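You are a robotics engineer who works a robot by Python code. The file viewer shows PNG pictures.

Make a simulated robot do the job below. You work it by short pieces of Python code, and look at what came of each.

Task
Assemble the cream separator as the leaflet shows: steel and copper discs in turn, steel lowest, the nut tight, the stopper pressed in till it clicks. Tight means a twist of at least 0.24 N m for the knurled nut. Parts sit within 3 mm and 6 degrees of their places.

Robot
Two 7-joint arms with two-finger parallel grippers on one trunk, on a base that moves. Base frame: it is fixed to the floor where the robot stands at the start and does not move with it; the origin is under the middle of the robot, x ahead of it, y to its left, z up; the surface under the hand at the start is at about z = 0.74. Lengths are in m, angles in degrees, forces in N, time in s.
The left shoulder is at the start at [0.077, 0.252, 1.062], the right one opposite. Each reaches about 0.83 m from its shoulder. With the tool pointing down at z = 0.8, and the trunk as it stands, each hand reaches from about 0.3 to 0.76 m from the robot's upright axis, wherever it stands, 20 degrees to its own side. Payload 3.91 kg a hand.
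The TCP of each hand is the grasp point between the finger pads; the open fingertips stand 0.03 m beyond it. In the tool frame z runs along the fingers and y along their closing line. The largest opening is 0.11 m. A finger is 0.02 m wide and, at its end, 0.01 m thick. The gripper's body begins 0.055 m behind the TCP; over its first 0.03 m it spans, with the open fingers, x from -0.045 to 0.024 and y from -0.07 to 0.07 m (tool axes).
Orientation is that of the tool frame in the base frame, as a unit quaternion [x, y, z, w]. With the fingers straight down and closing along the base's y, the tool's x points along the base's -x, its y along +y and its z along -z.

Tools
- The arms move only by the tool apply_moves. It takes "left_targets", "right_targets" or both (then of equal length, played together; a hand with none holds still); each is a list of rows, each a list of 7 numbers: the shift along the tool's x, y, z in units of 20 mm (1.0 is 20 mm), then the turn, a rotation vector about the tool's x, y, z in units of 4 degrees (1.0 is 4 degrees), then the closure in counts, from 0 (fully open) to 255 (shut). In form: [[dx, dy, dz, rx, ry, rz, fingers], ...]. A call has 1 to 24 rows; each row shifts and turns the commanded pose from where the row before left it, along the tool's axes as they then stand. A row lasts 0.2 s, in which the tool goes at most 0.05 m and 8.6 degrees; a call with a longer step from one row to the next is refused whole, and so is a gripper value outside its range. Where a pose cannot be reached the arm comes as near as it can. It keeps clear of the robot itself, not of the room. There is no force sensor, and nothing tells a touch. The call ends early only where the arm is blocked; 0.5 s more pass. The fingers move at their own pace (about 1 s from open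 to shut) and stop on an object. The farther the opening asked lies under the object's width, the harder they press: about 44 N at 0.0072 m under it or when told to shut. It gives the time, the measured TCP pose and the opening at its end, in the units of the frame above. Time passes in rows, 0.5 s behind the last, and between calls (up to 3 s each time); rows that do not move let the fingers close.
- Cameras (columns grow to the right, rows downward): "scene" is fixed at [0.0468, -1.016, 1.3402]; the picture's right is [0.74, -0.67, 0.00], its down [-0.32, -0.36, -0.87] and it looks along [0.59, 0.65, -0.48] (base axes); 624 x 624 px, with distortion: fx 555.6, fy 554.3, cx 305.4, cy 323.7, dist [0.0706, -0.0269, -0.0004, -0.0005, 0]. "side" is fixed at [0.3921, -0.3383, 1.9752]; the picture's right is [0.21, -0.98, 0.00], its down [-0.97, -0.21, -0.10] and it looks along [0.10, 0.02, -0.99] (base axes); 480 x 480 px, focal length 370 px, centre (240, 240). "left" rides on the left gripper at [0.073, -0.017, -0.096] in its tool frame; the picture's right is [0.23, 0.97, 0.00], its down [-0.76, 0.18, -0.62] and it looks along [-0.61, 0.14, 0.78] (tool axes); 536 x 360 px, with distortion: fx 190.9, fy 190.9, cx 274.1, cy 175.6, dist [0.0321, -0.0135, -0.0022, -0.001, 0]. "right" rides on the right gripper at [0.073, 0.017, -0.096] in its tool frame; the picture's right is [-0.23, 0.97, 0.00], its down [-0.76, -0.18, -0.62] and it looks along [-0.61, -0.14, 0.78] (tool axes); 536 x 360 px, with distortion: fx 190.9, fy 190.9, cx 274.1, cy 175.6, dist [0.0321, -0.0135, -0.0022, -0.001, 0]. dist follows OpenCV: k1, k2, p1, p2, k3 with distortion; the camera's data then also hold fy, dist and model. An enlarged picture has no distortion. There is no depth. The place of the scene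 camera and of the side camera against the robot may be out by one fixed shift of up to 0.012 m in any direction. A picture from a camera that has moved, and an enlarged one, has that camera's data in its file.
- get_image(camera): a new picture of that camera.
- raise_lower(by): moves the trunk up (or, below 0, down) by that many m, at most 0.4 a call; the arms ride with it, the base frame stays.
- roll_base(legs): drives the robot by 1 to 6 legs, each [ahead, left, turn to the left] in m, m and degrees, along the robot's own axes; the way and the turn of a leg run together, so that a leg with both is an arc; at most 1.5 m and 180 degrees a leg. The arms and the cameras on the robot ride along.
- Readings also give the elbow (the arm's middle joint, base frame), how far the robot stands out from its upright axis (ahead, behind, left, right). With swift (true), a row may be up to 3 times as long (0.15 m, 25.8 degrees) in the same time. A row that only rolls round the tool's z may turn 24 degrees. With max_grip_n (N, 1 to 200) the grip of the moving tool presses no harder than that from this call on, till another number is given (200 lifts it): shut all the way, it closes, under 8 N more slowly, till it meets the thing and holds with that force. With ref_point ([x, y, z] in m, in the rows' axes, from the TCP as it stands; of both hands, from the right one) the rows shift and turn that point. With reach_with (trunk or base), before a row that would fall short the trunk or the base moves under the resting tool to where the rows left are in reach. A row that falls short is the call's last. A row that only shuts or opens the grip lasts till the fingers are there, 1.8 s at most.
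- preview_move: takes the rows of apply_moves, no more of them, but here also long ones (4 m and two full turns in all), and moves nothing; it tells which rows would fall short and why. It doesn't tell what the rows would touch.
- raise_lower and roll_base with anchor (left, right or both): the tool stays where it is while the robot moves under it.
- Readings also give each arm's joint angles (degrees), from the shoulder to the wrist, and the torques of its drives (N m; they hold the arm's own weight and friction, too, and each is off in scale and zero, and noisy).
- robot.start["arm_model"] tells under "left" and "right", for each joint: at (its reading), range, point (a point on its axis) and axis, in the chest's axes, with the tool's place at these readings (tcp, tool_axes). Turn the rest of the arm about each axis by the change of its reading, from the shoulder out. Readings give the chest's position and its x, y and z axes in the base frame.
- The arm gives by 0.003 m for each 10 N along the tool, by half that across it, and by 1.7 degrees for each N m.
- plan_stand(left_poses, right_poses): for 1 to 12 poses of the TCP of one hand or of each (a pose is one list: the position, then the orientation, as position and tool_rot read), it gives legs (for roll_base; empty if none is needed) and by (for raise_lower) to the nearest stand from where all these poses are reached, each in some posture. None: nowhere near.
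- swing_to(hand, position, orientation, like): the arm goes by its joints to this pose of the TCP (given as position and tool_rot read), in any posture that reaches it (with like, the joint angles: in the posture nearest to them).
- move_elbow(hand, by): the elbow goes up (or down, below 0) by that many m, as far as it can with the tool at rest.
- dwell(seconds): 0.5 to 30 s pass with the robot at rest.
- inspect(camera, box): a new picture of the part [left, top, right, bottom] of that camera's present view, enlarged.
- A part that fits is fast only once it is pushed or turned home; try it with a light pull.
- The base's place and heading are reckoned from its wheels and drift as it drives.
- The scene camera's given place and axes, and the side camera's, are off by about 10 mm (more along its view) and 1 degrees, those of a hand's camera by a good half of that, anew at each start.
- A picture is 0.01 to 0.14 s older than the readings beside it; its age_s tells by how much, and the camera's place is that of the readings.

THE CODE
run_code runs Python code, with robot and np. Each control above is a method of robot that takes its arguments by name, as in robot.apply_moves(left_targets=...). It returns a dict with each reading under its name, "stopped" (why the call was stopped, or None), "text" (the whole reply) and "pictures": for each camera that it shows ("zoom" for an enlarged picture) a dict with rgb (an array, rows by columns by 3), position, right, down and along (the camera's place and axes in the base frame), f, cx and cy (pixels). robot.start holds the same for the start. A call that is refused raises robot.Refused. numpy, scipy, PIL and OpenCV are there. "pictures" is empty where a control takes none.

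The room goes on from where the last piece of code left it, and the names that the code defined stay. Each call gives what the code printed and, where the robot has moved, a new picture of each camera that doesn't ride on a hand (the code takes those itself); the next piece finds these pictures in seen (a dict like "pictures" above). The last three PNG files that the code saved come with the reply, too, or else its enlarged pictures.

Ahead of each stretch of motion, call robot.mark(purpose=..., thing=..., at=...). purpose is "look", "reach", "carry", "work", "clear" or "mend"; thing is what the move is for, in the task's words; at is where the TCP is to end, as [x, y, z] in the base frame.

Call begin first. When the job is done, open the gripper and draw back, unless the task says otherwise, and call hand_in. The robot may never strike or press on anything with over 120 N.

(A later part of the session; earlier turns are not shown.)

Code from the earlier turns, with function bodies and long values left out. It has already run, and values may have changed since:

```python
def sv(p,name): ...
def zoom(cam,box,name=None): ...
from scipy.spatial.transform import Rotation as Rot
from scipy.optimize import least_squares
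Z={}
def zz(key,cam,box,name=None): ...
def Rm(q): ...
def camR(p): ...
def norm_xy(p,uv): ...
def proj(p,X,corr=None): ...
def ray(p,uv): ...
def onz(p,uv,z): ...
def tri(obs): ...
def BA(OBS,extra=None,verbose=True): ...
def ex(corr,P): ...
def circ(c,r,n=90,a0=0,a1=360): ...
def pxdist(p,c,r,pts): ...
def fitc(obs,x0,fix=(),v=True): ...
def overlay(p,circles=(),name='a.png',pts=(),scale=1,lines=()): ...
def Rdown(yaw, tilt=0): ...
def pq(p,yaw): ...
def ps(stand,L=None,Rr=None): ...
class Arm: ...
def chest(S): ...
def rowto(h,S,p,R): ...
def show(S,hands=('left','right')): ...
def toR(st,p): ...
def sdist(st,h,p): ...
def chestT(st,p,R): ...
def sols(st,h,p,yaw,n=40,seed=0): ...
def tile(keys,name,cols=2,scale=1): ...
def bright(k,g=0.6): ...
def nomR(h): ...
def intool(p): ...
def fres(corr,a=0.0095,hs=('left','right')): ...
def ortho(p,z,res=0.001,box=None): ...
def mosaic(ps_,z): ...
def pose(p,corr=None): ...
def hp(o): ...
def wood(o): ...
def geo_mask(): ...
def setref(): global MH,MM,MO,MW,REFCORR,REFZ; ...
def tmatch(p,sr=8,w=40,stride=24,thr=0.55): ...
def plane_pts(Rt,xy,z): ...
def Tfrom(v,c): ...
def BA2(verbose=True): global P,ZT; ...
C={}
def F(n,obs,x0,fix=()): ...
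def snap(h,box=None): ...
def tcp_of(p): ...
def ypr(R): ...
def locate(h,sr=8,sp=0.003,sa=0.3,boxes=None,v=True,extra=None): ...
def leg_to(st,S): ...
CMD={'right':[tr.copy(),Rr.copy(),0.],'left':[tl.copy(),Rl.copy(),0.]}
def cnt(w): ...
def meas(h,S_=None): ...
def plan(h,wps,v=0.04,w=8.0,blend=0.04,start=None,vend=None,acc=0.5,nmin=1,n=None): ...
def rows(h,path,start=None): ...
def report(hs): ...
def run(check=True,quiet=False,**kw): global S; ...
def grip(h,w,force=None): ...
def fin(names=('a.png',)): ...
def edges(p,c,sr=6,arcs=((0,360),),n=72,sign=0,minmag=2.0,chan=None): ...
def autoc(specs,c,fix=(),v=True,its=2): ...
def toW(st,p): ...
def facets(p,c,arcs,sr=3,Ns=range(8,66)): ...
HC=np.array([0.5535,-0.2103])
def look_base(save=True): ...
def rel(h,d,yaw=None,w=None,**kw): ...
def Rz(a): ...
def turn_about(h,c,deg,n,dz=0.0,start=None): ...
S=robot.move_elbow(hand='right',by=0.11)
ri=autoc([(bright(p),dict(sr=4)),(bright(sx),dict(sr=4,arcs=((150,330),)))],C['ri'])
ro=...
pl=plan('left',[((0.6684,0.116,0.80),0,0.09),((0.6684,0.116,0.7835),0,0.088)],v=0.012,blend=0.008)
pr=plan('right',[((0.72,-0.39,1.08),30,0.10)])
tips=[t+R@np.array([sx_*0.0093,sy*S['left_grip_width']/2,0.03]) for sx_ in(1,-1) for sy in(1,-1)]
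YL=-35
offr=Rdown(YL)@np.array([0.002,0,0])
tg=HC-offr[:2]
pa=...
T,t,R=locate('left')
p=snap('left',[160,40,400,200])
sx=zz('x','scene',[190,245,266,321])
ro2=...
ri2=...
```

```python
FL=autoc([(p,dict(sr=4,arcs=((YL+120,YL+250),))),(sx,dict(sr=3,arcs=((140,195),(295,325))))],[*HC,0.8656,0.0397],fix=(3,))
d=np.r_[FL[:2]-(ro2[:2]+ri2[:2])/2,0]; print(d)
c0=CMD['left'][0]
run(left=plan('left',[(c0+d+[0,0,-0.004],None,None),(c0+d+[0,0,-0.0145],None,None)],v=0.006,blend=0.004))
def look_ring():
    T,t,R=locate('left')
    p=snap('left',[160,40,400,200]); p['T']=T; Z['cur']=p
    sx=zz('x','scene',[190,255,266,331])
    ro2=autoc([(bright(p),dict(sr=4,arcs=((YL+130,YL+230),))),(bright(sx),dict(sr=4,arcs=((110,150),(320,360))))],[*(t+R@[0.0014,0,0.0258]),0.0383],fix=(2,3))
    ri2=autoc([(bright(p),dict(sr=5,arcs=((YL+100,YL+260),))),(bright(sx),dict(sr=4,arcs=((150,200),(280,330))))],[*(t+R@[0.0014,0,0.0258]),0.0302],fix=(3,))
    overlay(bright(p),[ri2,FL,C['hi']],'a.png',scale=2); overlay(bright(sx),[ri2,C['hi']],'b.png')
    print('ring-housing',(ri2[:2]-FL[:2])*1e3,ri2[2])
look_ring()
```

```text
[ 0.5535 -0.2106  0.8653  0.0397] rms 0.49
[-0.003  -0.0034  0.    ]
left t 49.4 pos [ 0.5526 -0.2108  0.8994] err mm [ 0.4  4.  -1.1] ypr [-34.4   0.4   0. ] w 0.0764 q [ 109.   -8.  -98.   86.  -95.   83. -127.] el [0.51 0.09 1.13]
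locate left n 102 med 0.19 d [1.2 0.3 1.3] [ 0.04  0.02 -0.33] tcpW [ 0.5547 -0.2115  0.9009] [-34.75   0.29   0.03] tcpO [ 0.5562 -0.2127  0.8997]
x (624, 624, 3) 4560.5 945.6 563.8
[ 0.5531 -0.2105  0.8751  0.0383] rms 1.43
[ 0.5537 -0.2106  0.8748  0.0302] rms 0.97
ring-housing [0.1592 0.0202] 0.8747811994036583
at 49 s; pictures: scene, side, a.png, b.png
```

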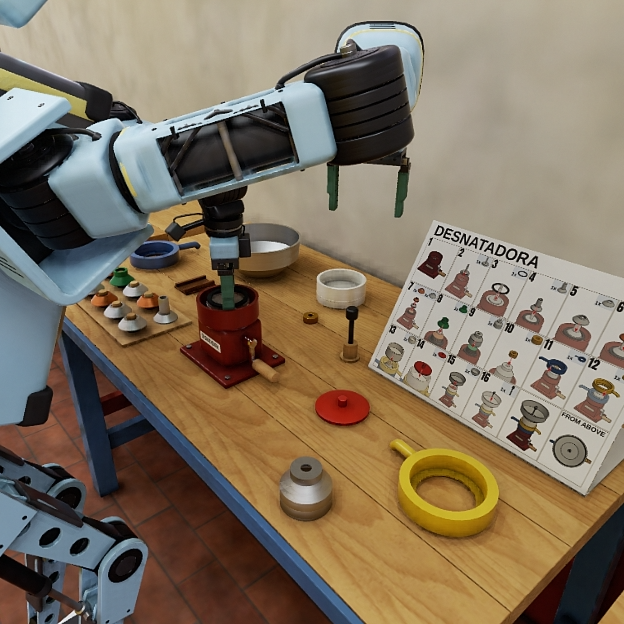

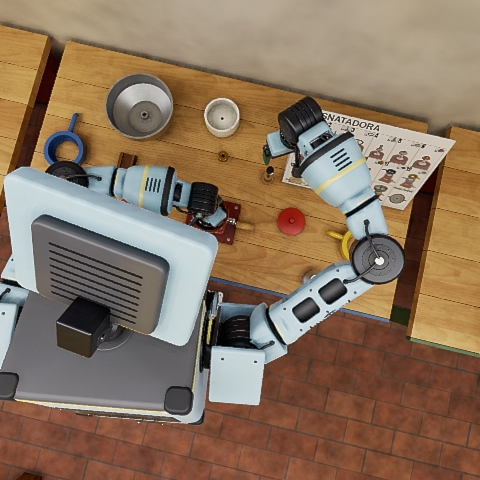

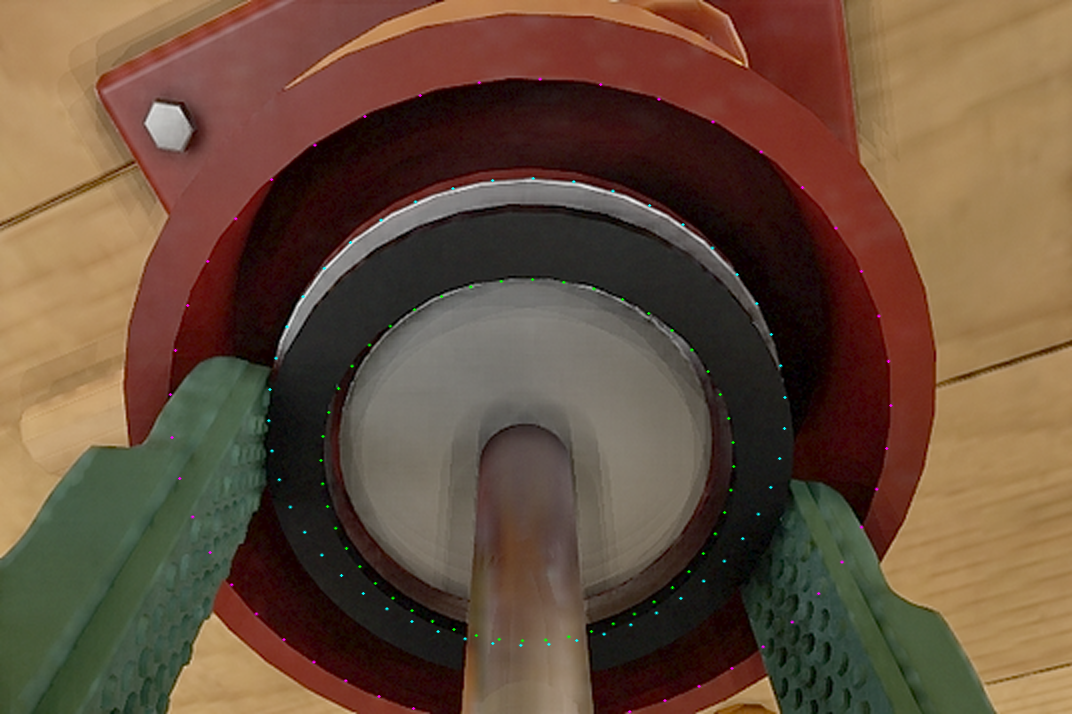

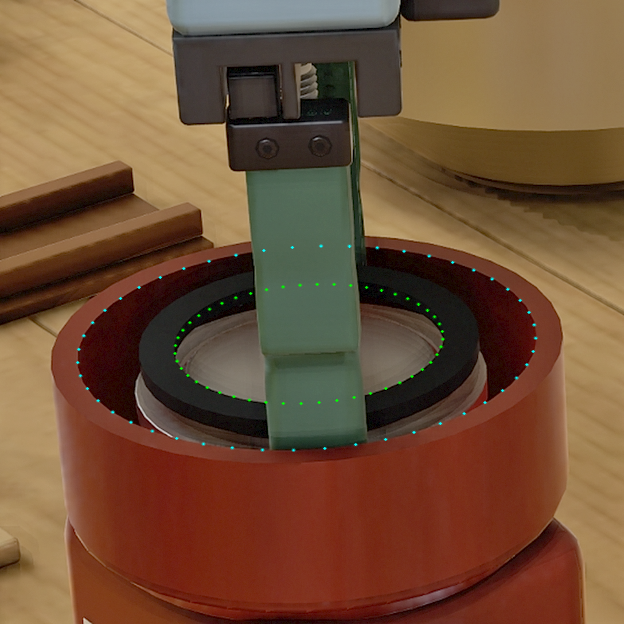

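```python
EH=np.array([0.0026,0.0033,0.0004])   # actual minus commanded, left hand at the housing
run(left=rel('left',[0,0,-0.006],v=0.003))
robot.mark(purpose='clear',thing='rubber ring',at=[*map(float,HC),0.99])
grip('left',0.0802)
T,t,R=locate('left')
p=snap('left',[160,40,400,200]); p['T']=T; Z['cur']=p
sx=zz('x','scene',[190,255,266,331])
ri2=autoc([(bright(p),dict(sr=4,arcs=((YL+100,YL+260),)))],[*HC,0.8695,0.0302],fix=(3,))
overlay(bright(p),[[*HC,0.8695,0.0383]],'a.png',scale=2); overlay(bright(sx),[[*HC,0.8695,0.0383]],'b.png')
```

```text
left t 50.9 pos [ 0.5522 -0.2128  0.8953] err mm [0.  2.  0.8] ypr [-35.    0.1  -0. ] w 0.0764 q [ 108.   -8.  -98.   86.  -95.   82. -128.] el [0.51 0.09 1.13]
left t 51.5 pos [ 0.5539 -0.2112  0.8942] err mm [ 1.7  3.6 -0.3] ypr [-35.    0.1  -0. ] w 0.0801 q [ 108.   -9.  -98.   86.  -95.   82. -128.] el [0.51 0.09 1.13]
locate left n 97 med 0.2 d [1.9 1.9 1.8] [-0.07  0.01 -0.22] tcpW [ 0.5544 -0.2117  0.8956] [-35.27   0.12   0.04] tcpO [ 0.5552 -0.2144  0.8938]
x (624, 624, 3) 4560.5 945.6 563.8
[ 0.5558 -0.2101  0.8673  0.0302] rms 1.21
at 52 s; pictures: scene, side, a.png, b.png
```

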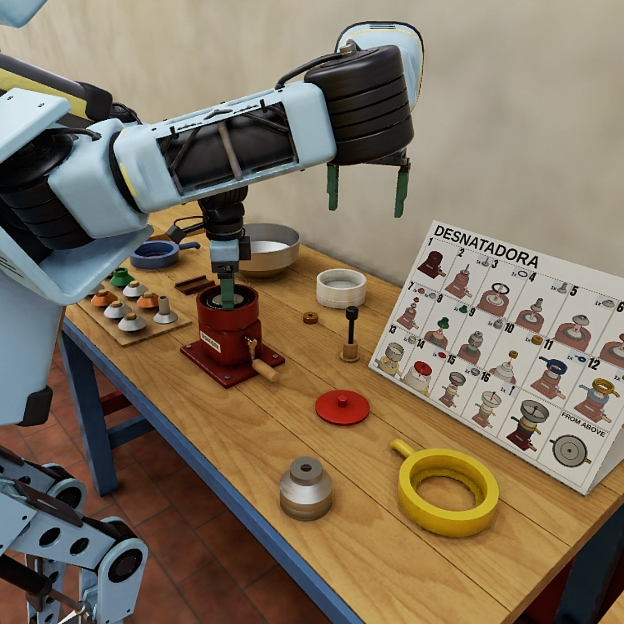

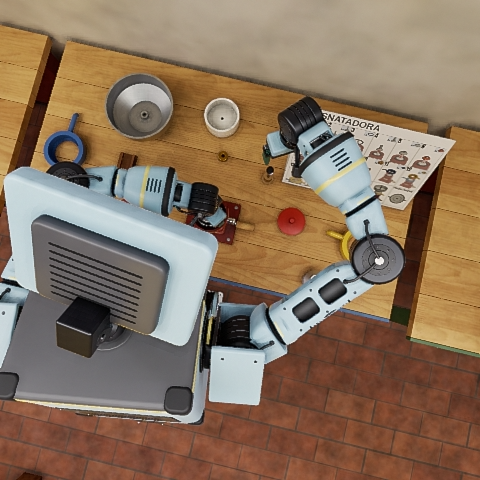

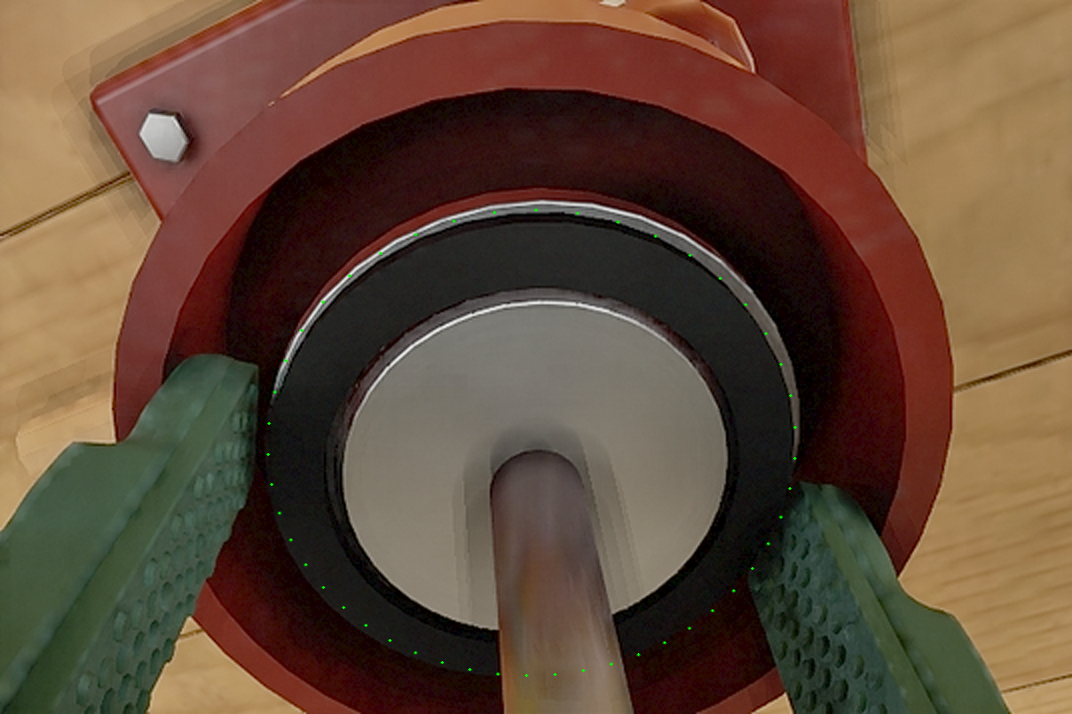

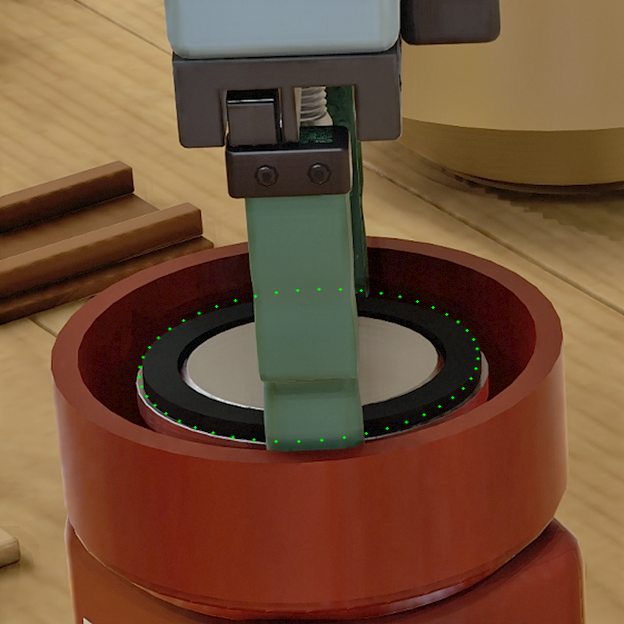

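```python
c0=CMD['left'][0]
run(left=plan('left',[(c0+[0,0,0.02],None,None),((*c0[:2],0.99),None,0.06)],v=0.03,blend=0.005))
T,t,R=locate('left')
p=snap('left',[190,40,370,160]); p['T']=T; Z['cur']=p
sx=zz('x','scene',[190,245,266,321])
overlay(bright(p),[[*HC,0.8695,0.0383],[*HC,0.9432,0.0053]],'a.png',scale=2); overlay(bright(sx),[[*HC,0.8695,0.0383],[*HC,0.9432,0.0053]],'b.png')
```

```text
left t 53.2 pos [ 0.5536 -0.2105  0.9885] err mm [ 1.4  4.3 -1.5] ypr [-34.6   0.1   0.3] w 0.062 q [ 116.   -8.  -90.   87.  -88.   90. -127.] el [0.52 0.09 1.18]
locate left n 194 med 0.17 d [1.3 2.8 0.8] [-0.06 -0.05 -0.32] tcpW [ 0.5542 -0.2112  0.9892] [-34.92   0.18   0.16] tcpO [ 0.5555 -0.2148  0.9883]
x (624, 624, 3) 4560.5 945.6 645.9
at 53 s; pictures: scene, side, a.png, b.png
```

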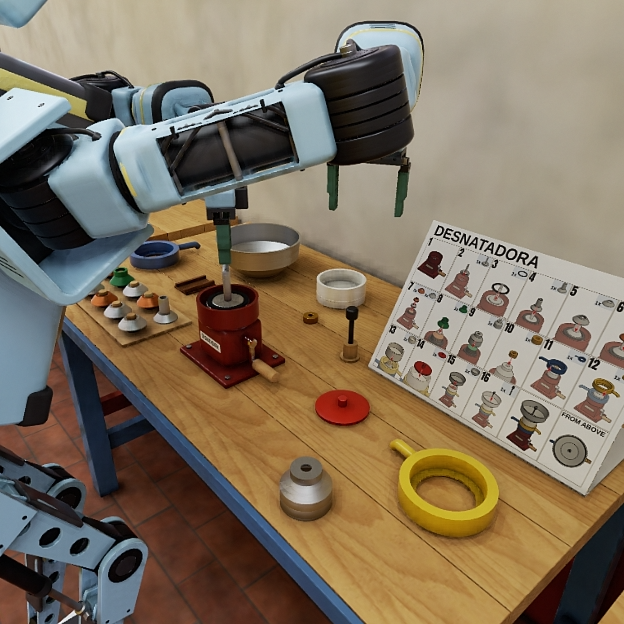

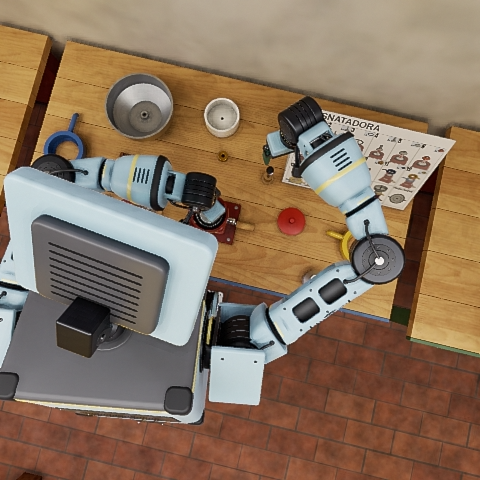

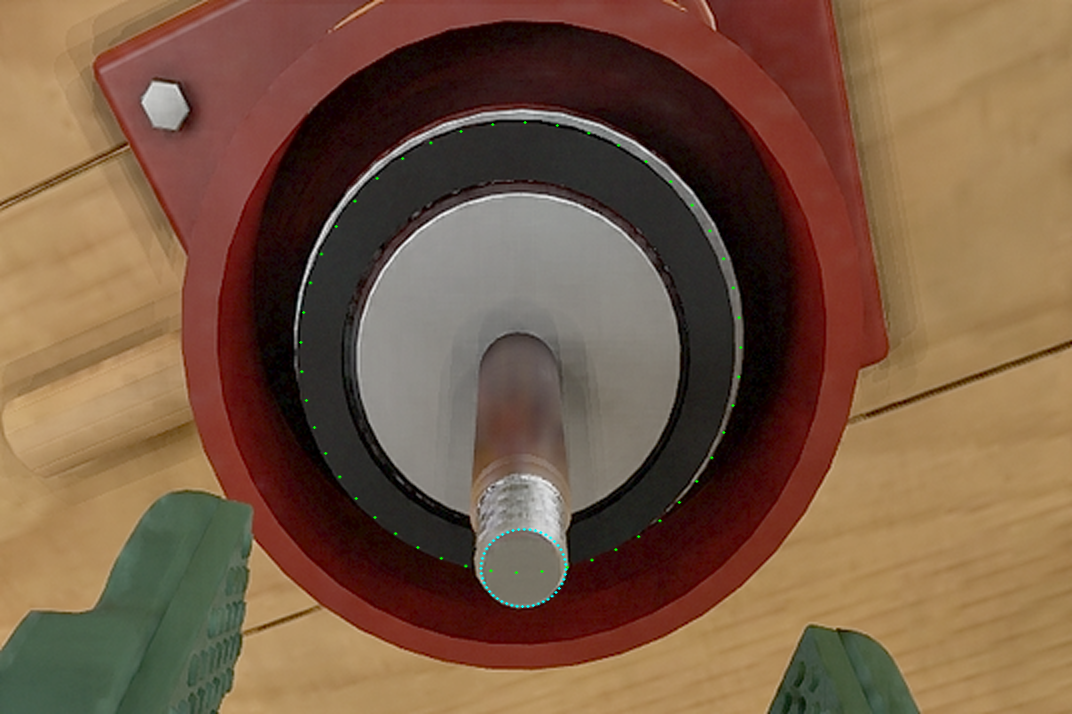

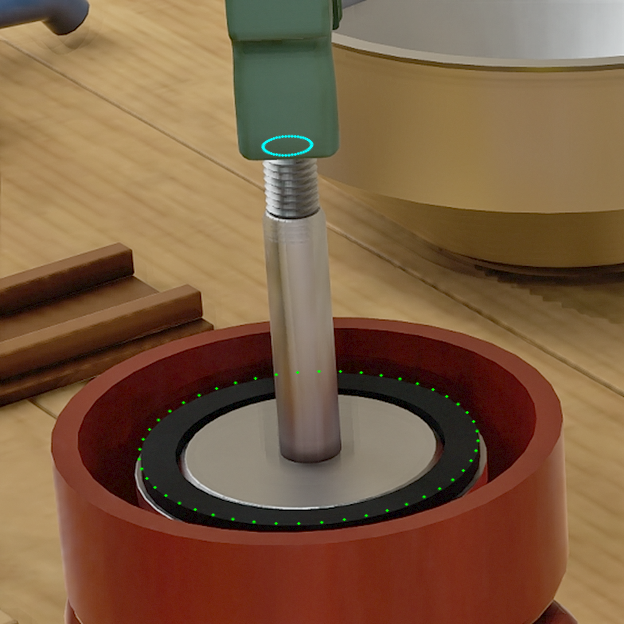

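```python
YL=-42
DI=np.array([0.527,0.004])
robot.mark(purpose='reach',thing='distributor',at=[*map(float,DI),0.803])
EB=np.array([0.001,0.001,0.0])
run(left=plan('left',[((*(DI-EB[:2]),0.975),YL,0.05),((*(DI-EB[:2]),0.85),YL,0.045)],blend=0.07))
T,t,R=locate('left')
p=snap('left',[200,70,360,177]); p['T']=T; Z['di']=p
sx=zz('x','scene',[135,270,195,330])
rim=autoc([(p,dict(sr=5,arcs=((YL+30,YL+120),(YL+240,YL+330)))),(Z['T1'],dict(sr=3,arcs=((180,400),))),(Z['S6'],dict(sr=4,arcs=((100,150),(330,360))))],C['di_r'])
top=autoc([(p,dict(sr=8)),(Z['S6'],dict(sr=5))],[*rim[:2],0.7995,0.0076])
overlay(p,[rim,top],'a.png',scale=2); overlay(sx,[rim,top],'b.png')
print('err',t-CMD['left'][0])
```

```text
left t 55.8 pos [0.5266 0.006  0.8481] err mm [ 0.6  3.  -1.9] ypr [-41.6   0.1   0.2] w 0.046 q [ 103.   29. -101.  116. -106.   80. -140.] el [0.46 0.3  1.1 ]
locate left n 30 med 0.18 d [1.1 0.5 1.5] [-0.03 -0.03 -0.14] tcpW [0.5285 0.0047 0.8499] [-41.94   0.08   0.17] tcpO [0.53   0.0033 0.8483]
x (624, 624, 3) 5785.6 1766.0 557.8
[0.5273 0.004  0.751  0.0259] rms 0.71
[0.5272 0.004  0.7999 0.0075] rms 0.19
err [ 0.0025  0.0017 -0.0001]
at 56 s; pictures: scene, side, a.png, b.png
```

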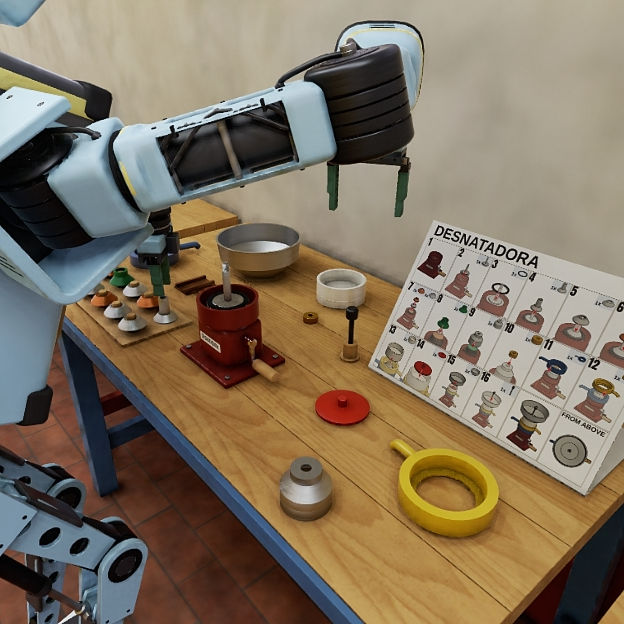

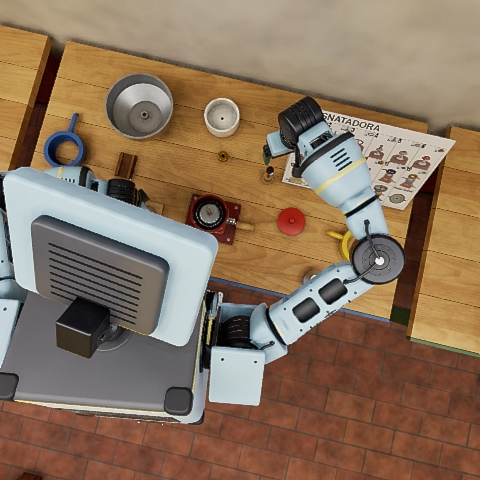

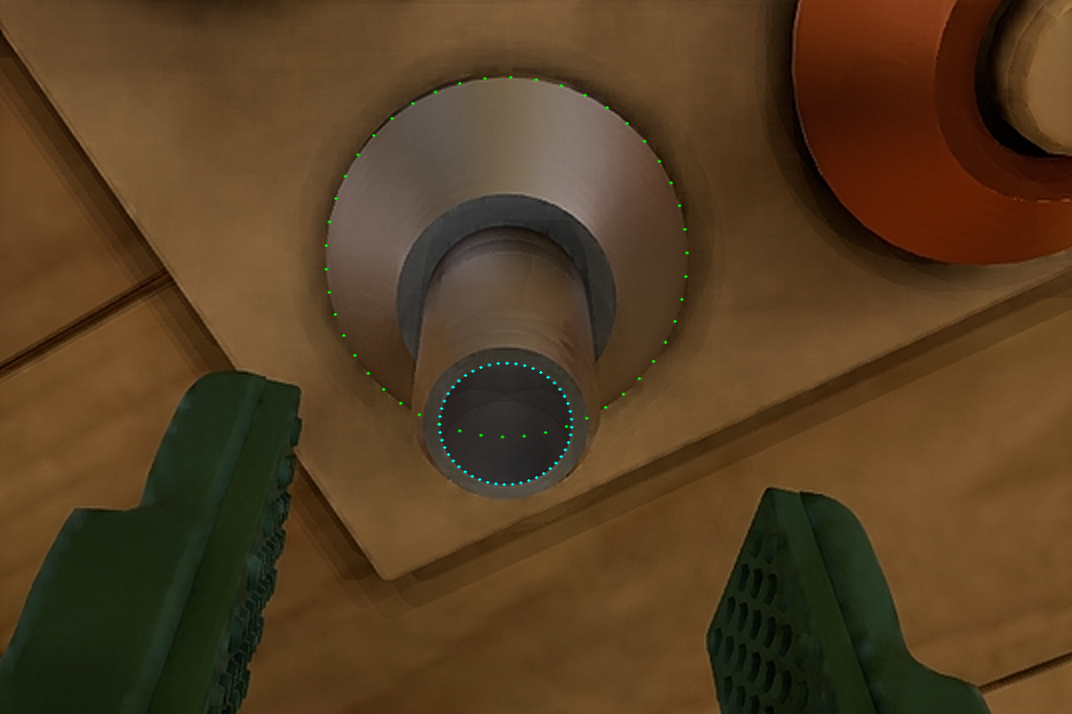

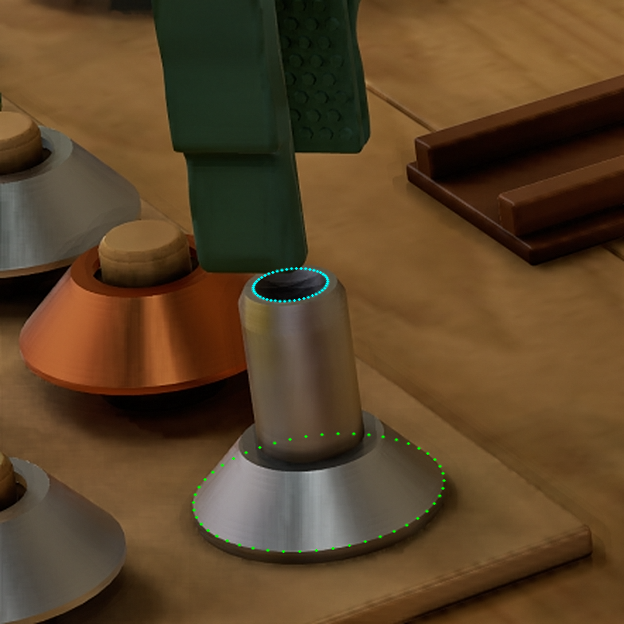

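```python
Z['dv1']=snap('left',[200,0,400,133]); Z['dv1']['T']=T; Z['dv2']=snap('left',[320,30,520,163]); Z['dv2']['T']=T
EB=t-CMD['left'][0]
DI=np.array([0.5273,0.004])
run(left=plan('left',[(np.r_[DI,0.803]-EB,None,0.035)],v=0.02))
grip('left',0.0,force=25)
robot.mark(purpose='carry',thing='distributor',at=[*map(float,HC),0.924])
EH=np.array([0.0022,0.0036,-0.0003])
tg=HC-EH[:2]
pa=plan('left',[(np.r_[DI-EB[:2],1.0],None,None),((*tg,1.03),None,None),((*tg,1.005),None,None)],blend=[0.07,0.02],v=0.035); print(len(pa))
run(left=pa)
def hand_obs(h,box):
    T,t,R=locate(h); p=snap(h,box); p['T']=T; return p,t,R
p,t,R=hand_obs('left',[200,70,360,177]); Z['cur']=p
sx=zz('x','scene',[190,215,266,291])
rim=autoc([(p,dict(sr=5,arcs=((YL+90,YL+270),))),(sx,dict(sr=5,arcs=((130,170),(300,345))))],[*(t+[0,0,-0.052]),0.0259],fix=(3,))
top=autoc([(p,dict(sr=8))],[*rim[:2],rim[2]+0.0489,0.0075],fix=(2,3))
overlay(p,[rim,top,C['hi']],'a.png',scale=2); overlay(sx,[rim,top,[*HC,0.9432,0.0053]],'b.png')
print('rim-HC',(rim[:2]-HC)*1e3,'top-HC',(top[:2]-HC)*1e3,'in tool',R.T@(rim[:3]-t),'err',t-CMD['left'][0])
```

```text
left t 57.1 pos [0.5253 0.0035 0.802 ] err mm [ 0.5  1.2 -1.1] ypr [-41.8   0.1   0.1] w 0.0344 q [  98.   28. -104.  112. -112.   76. -141.] el [0.45 0.3  1.07]
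left t 58.4 pos [0.526  0.0053 0.8022] err mm [ 1.2  3.  -0.9] ypr [-41.8   0.1  -0. ] w 0.0214 q [  98.   28. -104.  112. -112.   76. -141.] el [0.45 0.29 1.07]
15
left t 61.8 pos [ 0.5517 -0.2112  1.0029] err mm [ 0.4  2.7 -2.1] ypr [-41.9   0.1  -0. ] w 0.0213 q [ 118.   -8.  -89.   88.  -86.   91. -134.] el [0.51 0.09 1.18]
locate left n 209 med 0.19 d [1.5 1.2 0.7] [-0.1  -0.03 -0.23] tcpW [ 0.5528 -0.2103  1.0044] [-42.08   0.19   0.03] tcpO [ 0.554  -0.2123  1.0036]
x (624, 624, 3) 4565.3 945.6 892.4
[ 0.5531 -0.2103  0.9513  0.0259] rms 0.88
[ 0.553  -0.2103  1.0002  0.0075] rms 0.86
rim-HC [-0.3995  0.0253] top-HC [-0.5227 -0.0124] in tool [-0.0001  0.0001  0.053 ] err [ 0.0015  0.0036 -0.0006]
at 62 s; pictures: scene, side, a.png, b.png
```

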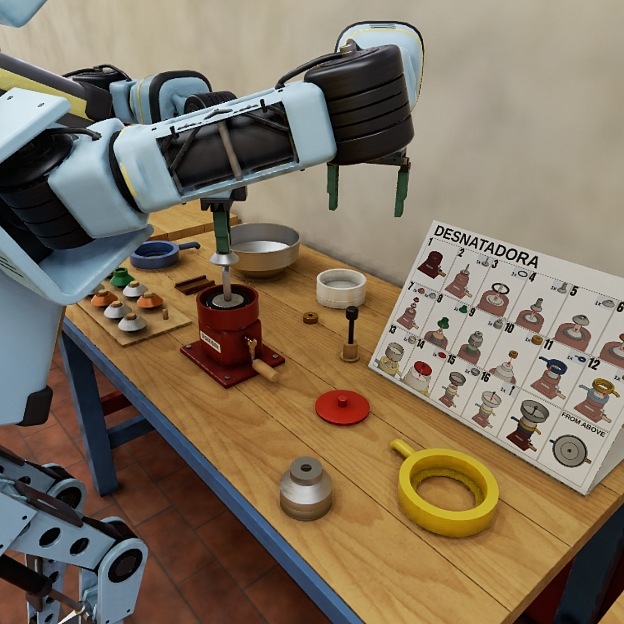

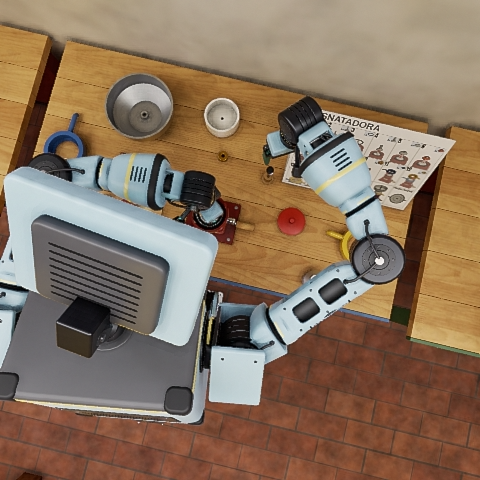

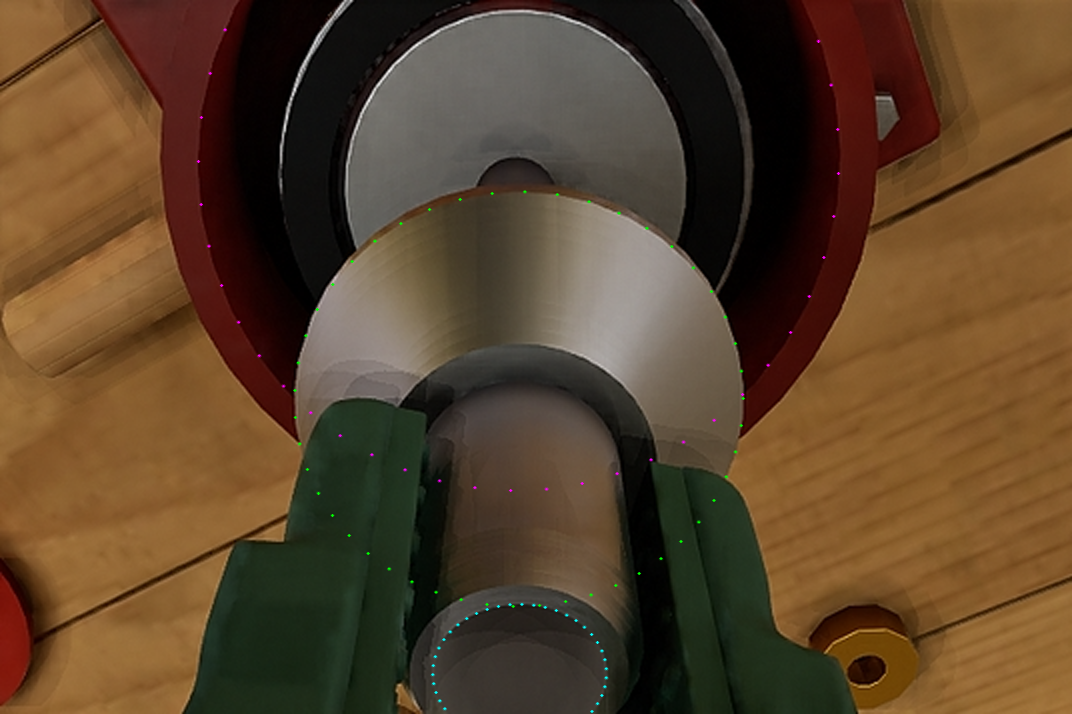

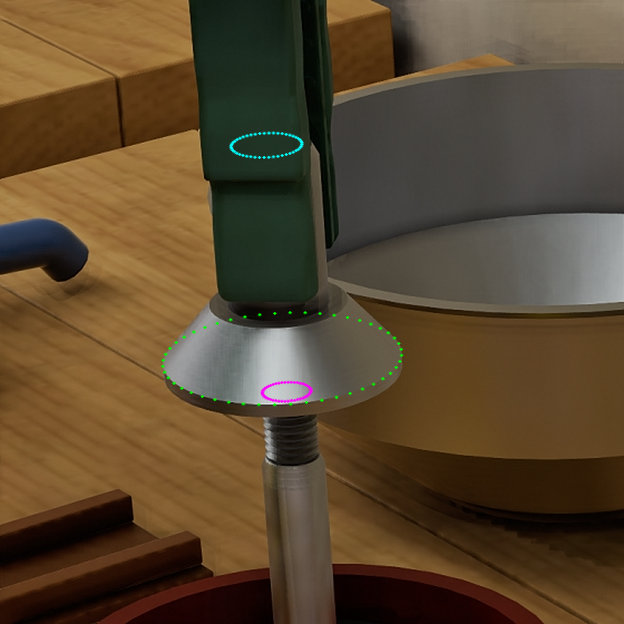

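```python
def descend(h,steps,dxy=(0,0),v=0.008,tol=0.0045):
    e0=meas(h)[0][2]-CMD[h][0][2]; e0=np.clip(e0,-0.002,0.001)
    for i,s_ in enumerate(steps):
        d=np.r_[np.array(dxy) if i==0 else np.zeros(2),-s_]
        run(quiet=True,**{h:rel(h,d,v=v if np.isscalar(v) else v[i])})
        e=meas(h)[0][2]-CMD[h][0][2]-e0; print(' z cmd %.4f lag %.1f mm'%(CMD[h][0][2],e*1e3),S[h+'_joint torques'][:4])
        if e>tol: print('resistance'); return False
    return True
ok=descend('left',[0.014,0.02,0.0465],dxy=(0.0004,0),v=[0.006,0.008,0.012])
p,t,R=hand_obs('left',[180,50,380,183]); Z['cur']=p
sx=zz('x','scene',[190,245,266,321])
rim=autoc([(p,dict(sr=5,arcs=((YL+90,YL+270),))),(sx,dict(sr=5,arcs=((130,170),(300,345))))],[*(t+[0,0,-0.053]),0.0259],fix=(3,))
overlay(p,[rim,C['hi']],'a.png',scale=2); overlay(sx,[rim,[*HC,0.9432,0.0053]],'b.png')
print('rim-HC',(rim[:2]-HC)*1e3,'in tool',R.T@(rim[:3]-t),'err',t-CMD['left'][0])
```

```text
z cmd 0.9910 lag 1.6 mm [15.76, -0.3, 5.73, -0.32]
 z cmd 0.9710 lag 1.6 mm [15.92, 0.28, 5.42, 0.2]
 z cmd 0.9245 lag -0.5 mm [16.59, -0.84, 4.96, -0.13]
locate left n 141 med 0.18 d [ 1.4 -0.1  1.7] [-0.01 -0.01 -0.3 ] tcpW [ 0.5542 -0.2109  0.9242] [-42.07   0.15   0.02] tcpO [ 0.5556 -0.2117  0.9225]
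x (624, 624, 3) 4560.5 945.6 645.9
[ 0.5543 -0.2109  0.8715  0.0259] rms 1.19
rim-HC [ 0.8383 -0.5917] in tool [ 0.     -0.      0.0527] err [ 0.0025  0.003  -0.0003]
at 66 s; pictures: scene, side, a.png, b.png
```

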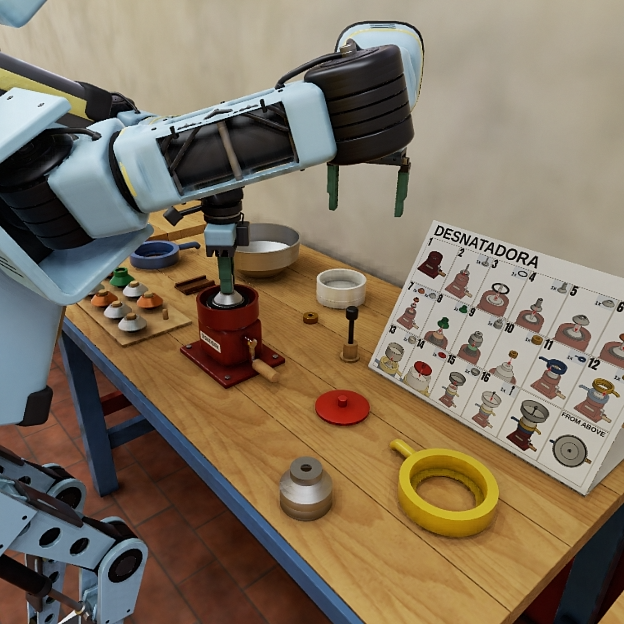

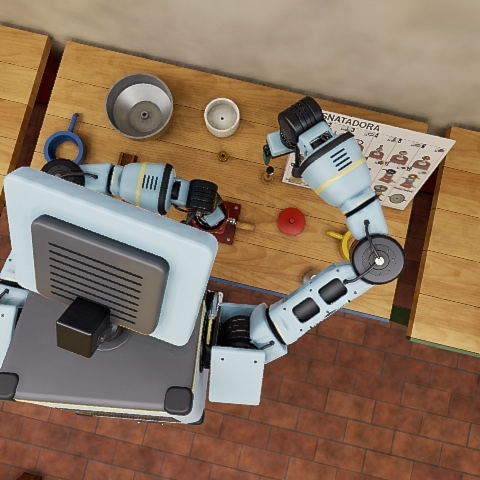

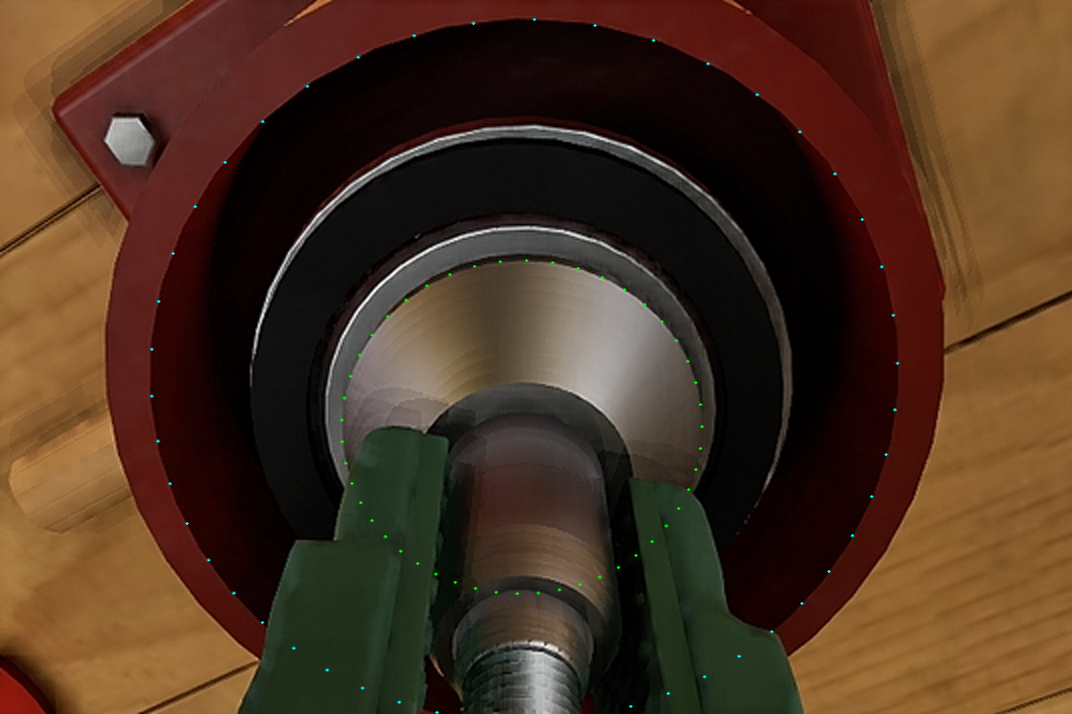

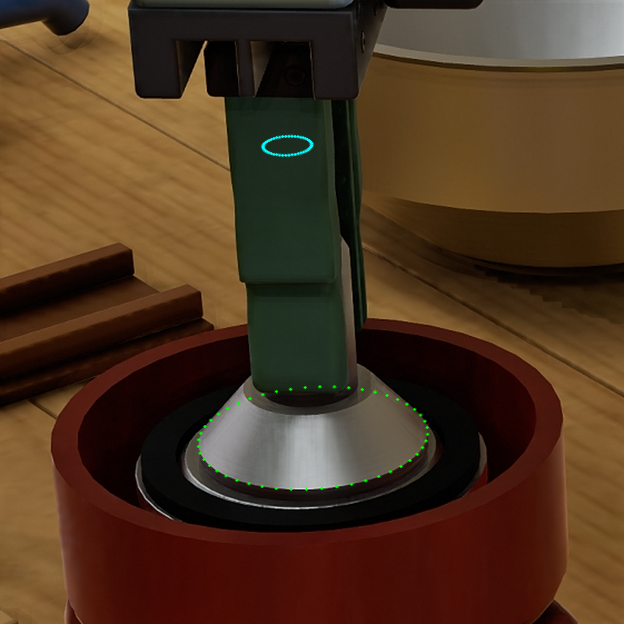

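```python
robot.mark(purpose='clear',thing='distributor',at=[*map(float,HC),0.99])
grip('left',0.036)
N1=np.array([0.4524,0.0052])
robot.mark(purpose='reach',thing='steel disc 1',at=[*map(float,N1),0.788])
c0=CMD['left'][0]
pa=plan('left',[((*c0[:2],1.005),None,0.05),((*(N1-EB[:2]),0.97),None,0.072),((*(N1-EB[:2]),0.825),None,0.072)],blend=[0.022,0.08])
print(len(pa),[(round(np.hypot(*(p[:2]-c0[:2])),3),round(p[2],3)) for p,_,_ in pa[:7]])
run(left=pa)
p,t,R=hand_obs('left',[190,60,370,180]); Z['d1']=p
sx=zz('d1s','scene',[105,285,165,345])
rim=autoc([(p,dict(sr=6,arcs=((YL-100,YL+100),))),(Z['T1'],dict(sr=2)),(Z['S6'],dict(sr=3,arcs=((130,170),(310,350))))],C['d_r'])
top=autoc([(p,dict(sr=6,arcs=((YL+60,YL+300),))),(Z['S6'],dict(sr=4,arcs=((150,330),))),(Z['T1'],dict(sr=2))],C['d_t'])
hole=autoc([(p,dict(sr=6,arcs=((YL+70,YL+290),))),(Z['S6'],dict(sr=4,arcs=((150,330),)))],C['d_h'])
overlay(p,[rim,top,hole],'a.png',scale=2); overlay(sx,[rim,top,hole,rim-[0,0,0.002,0]],'b.png',scale=1.5)
zz('x','scene',[190,245,266,321],'c.png')
print('err',t-CMD['left'][0])
```

```text
left t 67.0 pos [ 0.5532 -0.2118  0.922 ] err mm [ 1.5  2.1 -2.5] ypr [-41.8   0.1   0.1] w 0.0362 q [ 111.   -8.  -96.   87.  -93.   84. -134.] el [0.51 0.09 1.14]
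14 [(0.0, 0.935), (0.0, 0.963), (0.006, 0.999), (0.044, 0.999), (0.082, 0.993), (0.12, 0.988), (0.158, 0.982)]
left t 70.2 pos [0.45   0.007  0.8238] err mm [ 0.1  3.5 -1.2] ypr [-41.9  -0.3  -0. ] w 0.0721 q [ 100.   30. -108.  128. -115.   79. -128.] el [0.45 0.3  1.09]
locate left n 7 med 0.27 d [ 1.8  0.6 -0. ] [ 0.02 -0.24 -0.15] tcpW [0.4518 0.0056 0.8249] [-42.14   0.07  -0.09] tcpO [0.4523 0.0039 0.8247]
d1s (624, 624, 3) 5785.6 2072.9 402.1
[0.4525 0.0053 0.7617 0.0288] rms 0.41
[0.4524 0.0053 0.7769 0.0158] rms 0.31
[0.4524 0.0053 0.7769 0.0113] rms 0.41
x (624, 624, 3) 4560.5 945.6 645.9
err [ 0.0019  0.0021 -0.0001]
at 70 s; pictures: scene, side, a.png, b.png, c.png
```

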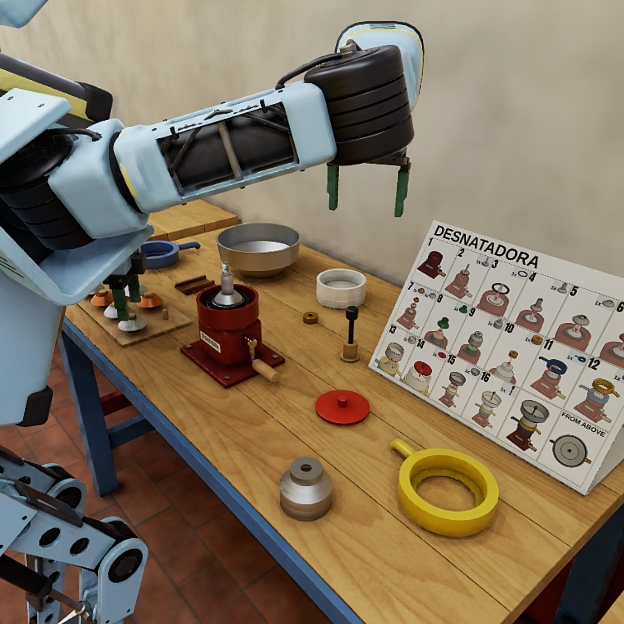

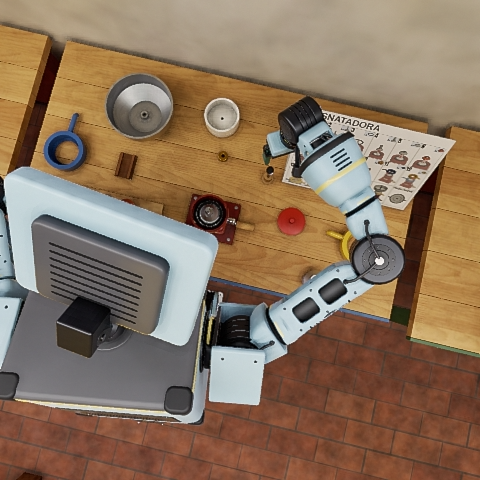

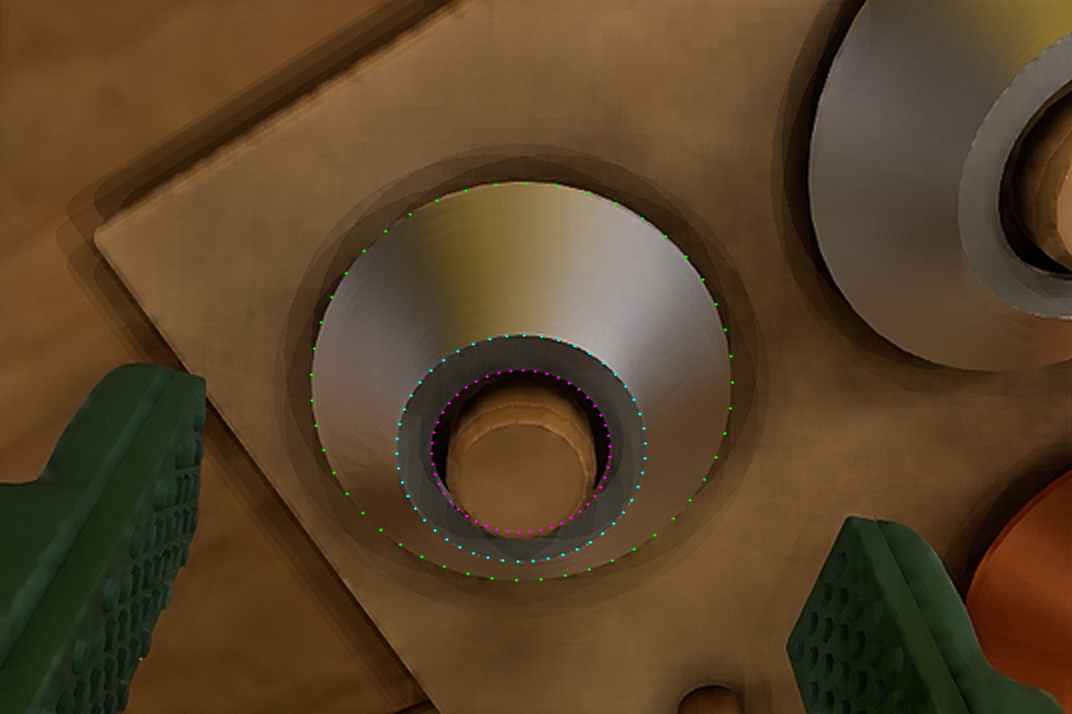

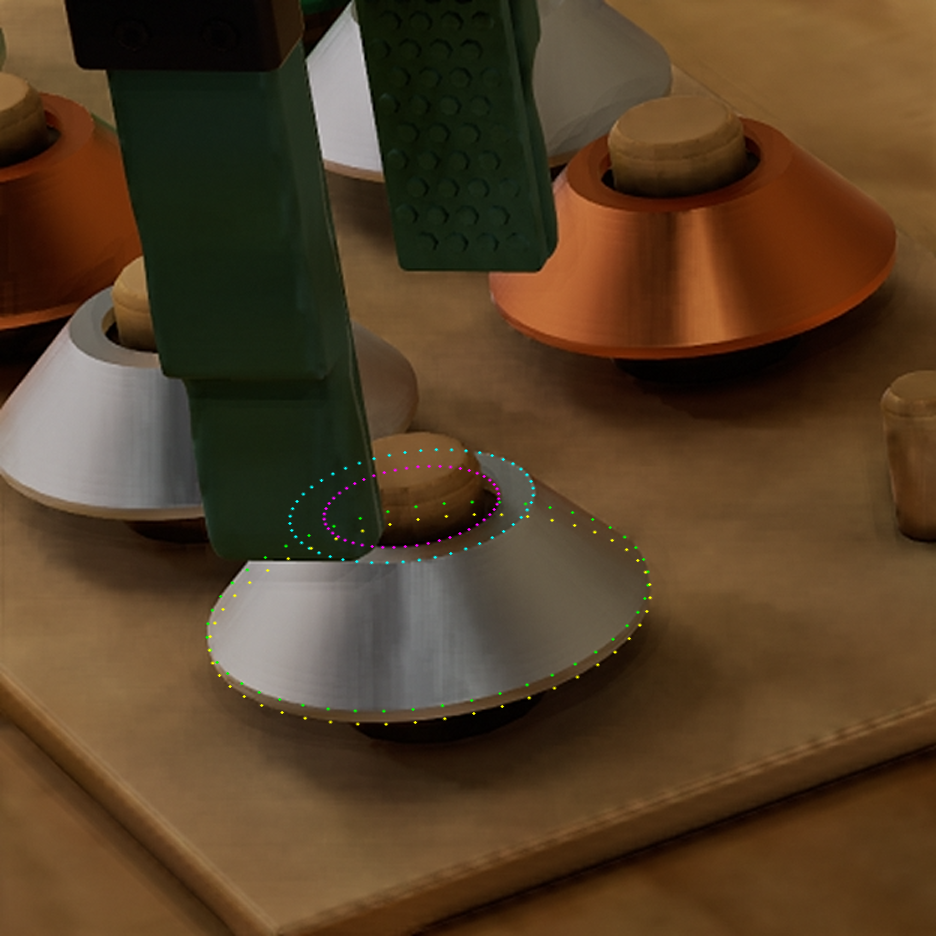

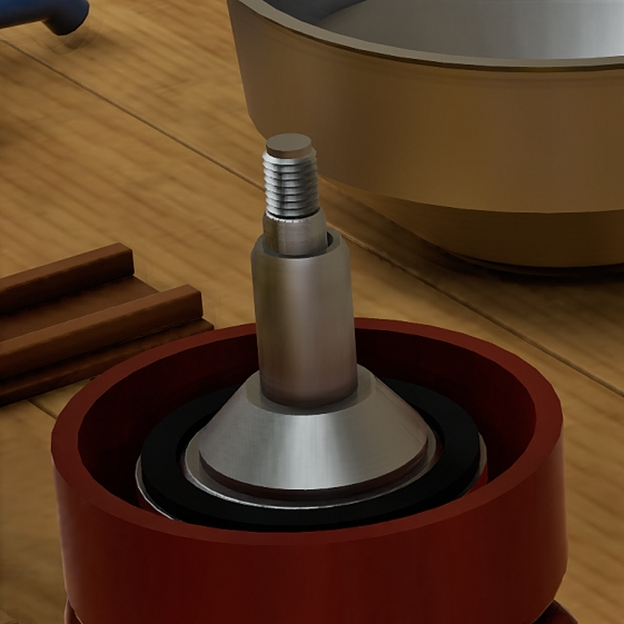

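```python
DISC=[(0.0,0.0288),(0.0152,0.0158),(0.0152,0.0113)]
def circR(c,Rt,dz,r,a):
    return np.array(c)+np.stack([r*np.cos(a),r*np.sin(a),dz+0*a],1)@Rt.T
def fit_model(model,specs,c0,tilt=False,fixz=False,v=True,its=2,tp=3.0):
    """specs: (pic, circle index, arcs, search px)"""
    x=np.r_[c0,0,0]; a=np.linspace(0,2*np.pi,720,endpoint=False)
    for it in range(its):
        obs=[]
        for p,i,arcs,sr in specs:
            Rt=Rot.from_rotvec([x[3],x[4],0]).as_matrix(); cc=x[:3]+Rt@[0,0,model[i][0]]
            e=edges(p,[*cc,model[i][1]],sr=sr if it==0 else min(sr,4),arcs=arcs)
            if len(e): obs.append((p,i,e))
        def res(y):
            Rt=Rot.from_rotvec([y[3],y[4],0]).as_matrix(); r=[]
            for p,i,e in obs:
                U=proj(p,circR(y[:3],Rt,*model[i],a)); k=np.argmin(((U[None]-e[:,None])**2).sum(2),1)
                t=U[(k+1)%720]-U[k-1]; t/=np.linalg.norm(t,axis=1)[:,None]; r.append((e-U[k])[:,0]*t[:,1]-(e-U[k])[:,1]*t[:,0])
            r.append(y[3:]/np.radians(tp if tilt else 0.001)); r.append([(y[2]-c0[2])/(1e-6 if fixz else 0.005)])
            return np.concatenate(r)
        s=least_squares(res,x,x_scale=[.001,.001,.001,.02,.02],loss='cauchy',f_scale=0.8); x=s.x
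    if v: print('  fit',x[:3],'tilt',np.degrees(x[3:]).round(1),'med',np.median(np.abs(s.fun)).round(2),'n',len(s.fun))
    return x
def mcirc(model,x): return [[x[0],x[1],x[2]+dz,r] for dz,r in model]
def disc_on_board(xy,save=None):
    p,t,R=hand_obs('left',[190,60,370,180]); 
    x=fit_model(DISC,[(p,0,((YL-100,YL+100),),14),(p,1,((YL+60,YL+300),),14),(p,2,((YL+70,YL+290),),8)],np.r_[xy,0.7617],its=3)
    if save: overlay(p,mcirc(DISC,x),save,scale=1)
    return x,t,R
def held_disc(zin=0.0255,save=True,xin=(0,0)):
    p,t,R=hand_obs('left',[180,70,380,203]); c0=t+R@[xin[0],xin[1],zin]
    u,v=proj(Z['scene'],c0+[0,0,-0.01])[0]; sx=snap('scene',[int(u-38),int(v-38),int(u+38),int(v+38)])
    x=fit_model(DISC,[(p,0,((YL+110,YL+250),(YL-55,YL+55)),8),(p,1,((YL+60,YL+300),),8),(p,2,((YL+90,YL+270),),6),(sx,0,((125,165),(305,345)),6)],c0,tilt=True,its=3)
    if save: overlay(p,mcirc(DISC,x),'a.png',scale=2); overlay(sx,mcirc(DISC,x),'b.png')
    Rt=Rot.from_rotvec([x[3],x[4],0]).as_matrix(); hole=x[:3]+Rt@[0,0,0.0135]
    print('  held: in tool',(R.T@(x[:3]-t)*1e3).round(1),'hole-HC mm',((hole[:2]-HC)*1e3).round(2),'rim z',x[2].round(4),'err',((t-CMD['left'][0])*1e3).round(1))
    return x,hole,t,R
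x,t,R=disc_on_board(N1)
EB=t-CMD['left'][0]
d=np.r_[x[:2]-t[:2],x[2]+0.0255-t[2]]; print(d)
run(left=rel('left',d,w=0.068,v=0.015))
x,hole,t,R=held_disc()
```

```text
locate left n 7 med 0.28 d [1.8 0.6 0. ] [ 0.02 -0.23 -0.16] tcpW [0.4518 0.0056 0.8249] [-42.15   0.06  -0.1 ] tcpO [0.4523 0.0039 0.8247]
  fit [0.4524 0.0053 0.7618] tilt [-0. -0.] med 0.25 n 130
[ 0.0006 -0.0002 -0.0377]
left t 71.8 pos [0.4517 0.0044 0.7866] err mm [ 1.2  1.2 -0.7] ypr [-41.9  -0.3  -0. ] w 0.0684 q [  97.   29. -111.  124. -119.   76. -128.] el [0.45 0.3  1.07]
locate left n 0 med 0.0 d [0. 0. 0.] [0. 0. 0.] tcpW [0.453  0.0052 0.7853] [-41.91  -0.07  -0.  ] tcpO [0.4556 0.004  0.7853]
  fit [0.4518 0.006  0.7593] tilt [-0.1 -0.1] med 0.33 n 149
  held: in tool [ 1.4 -0.1 26. ] hole-HC mm [-101.7   216.35] rim z 0.7593 err [ 2.5  1.9 -2. ]
at 72 s; pictures: scene, side, a.png, b.png
```

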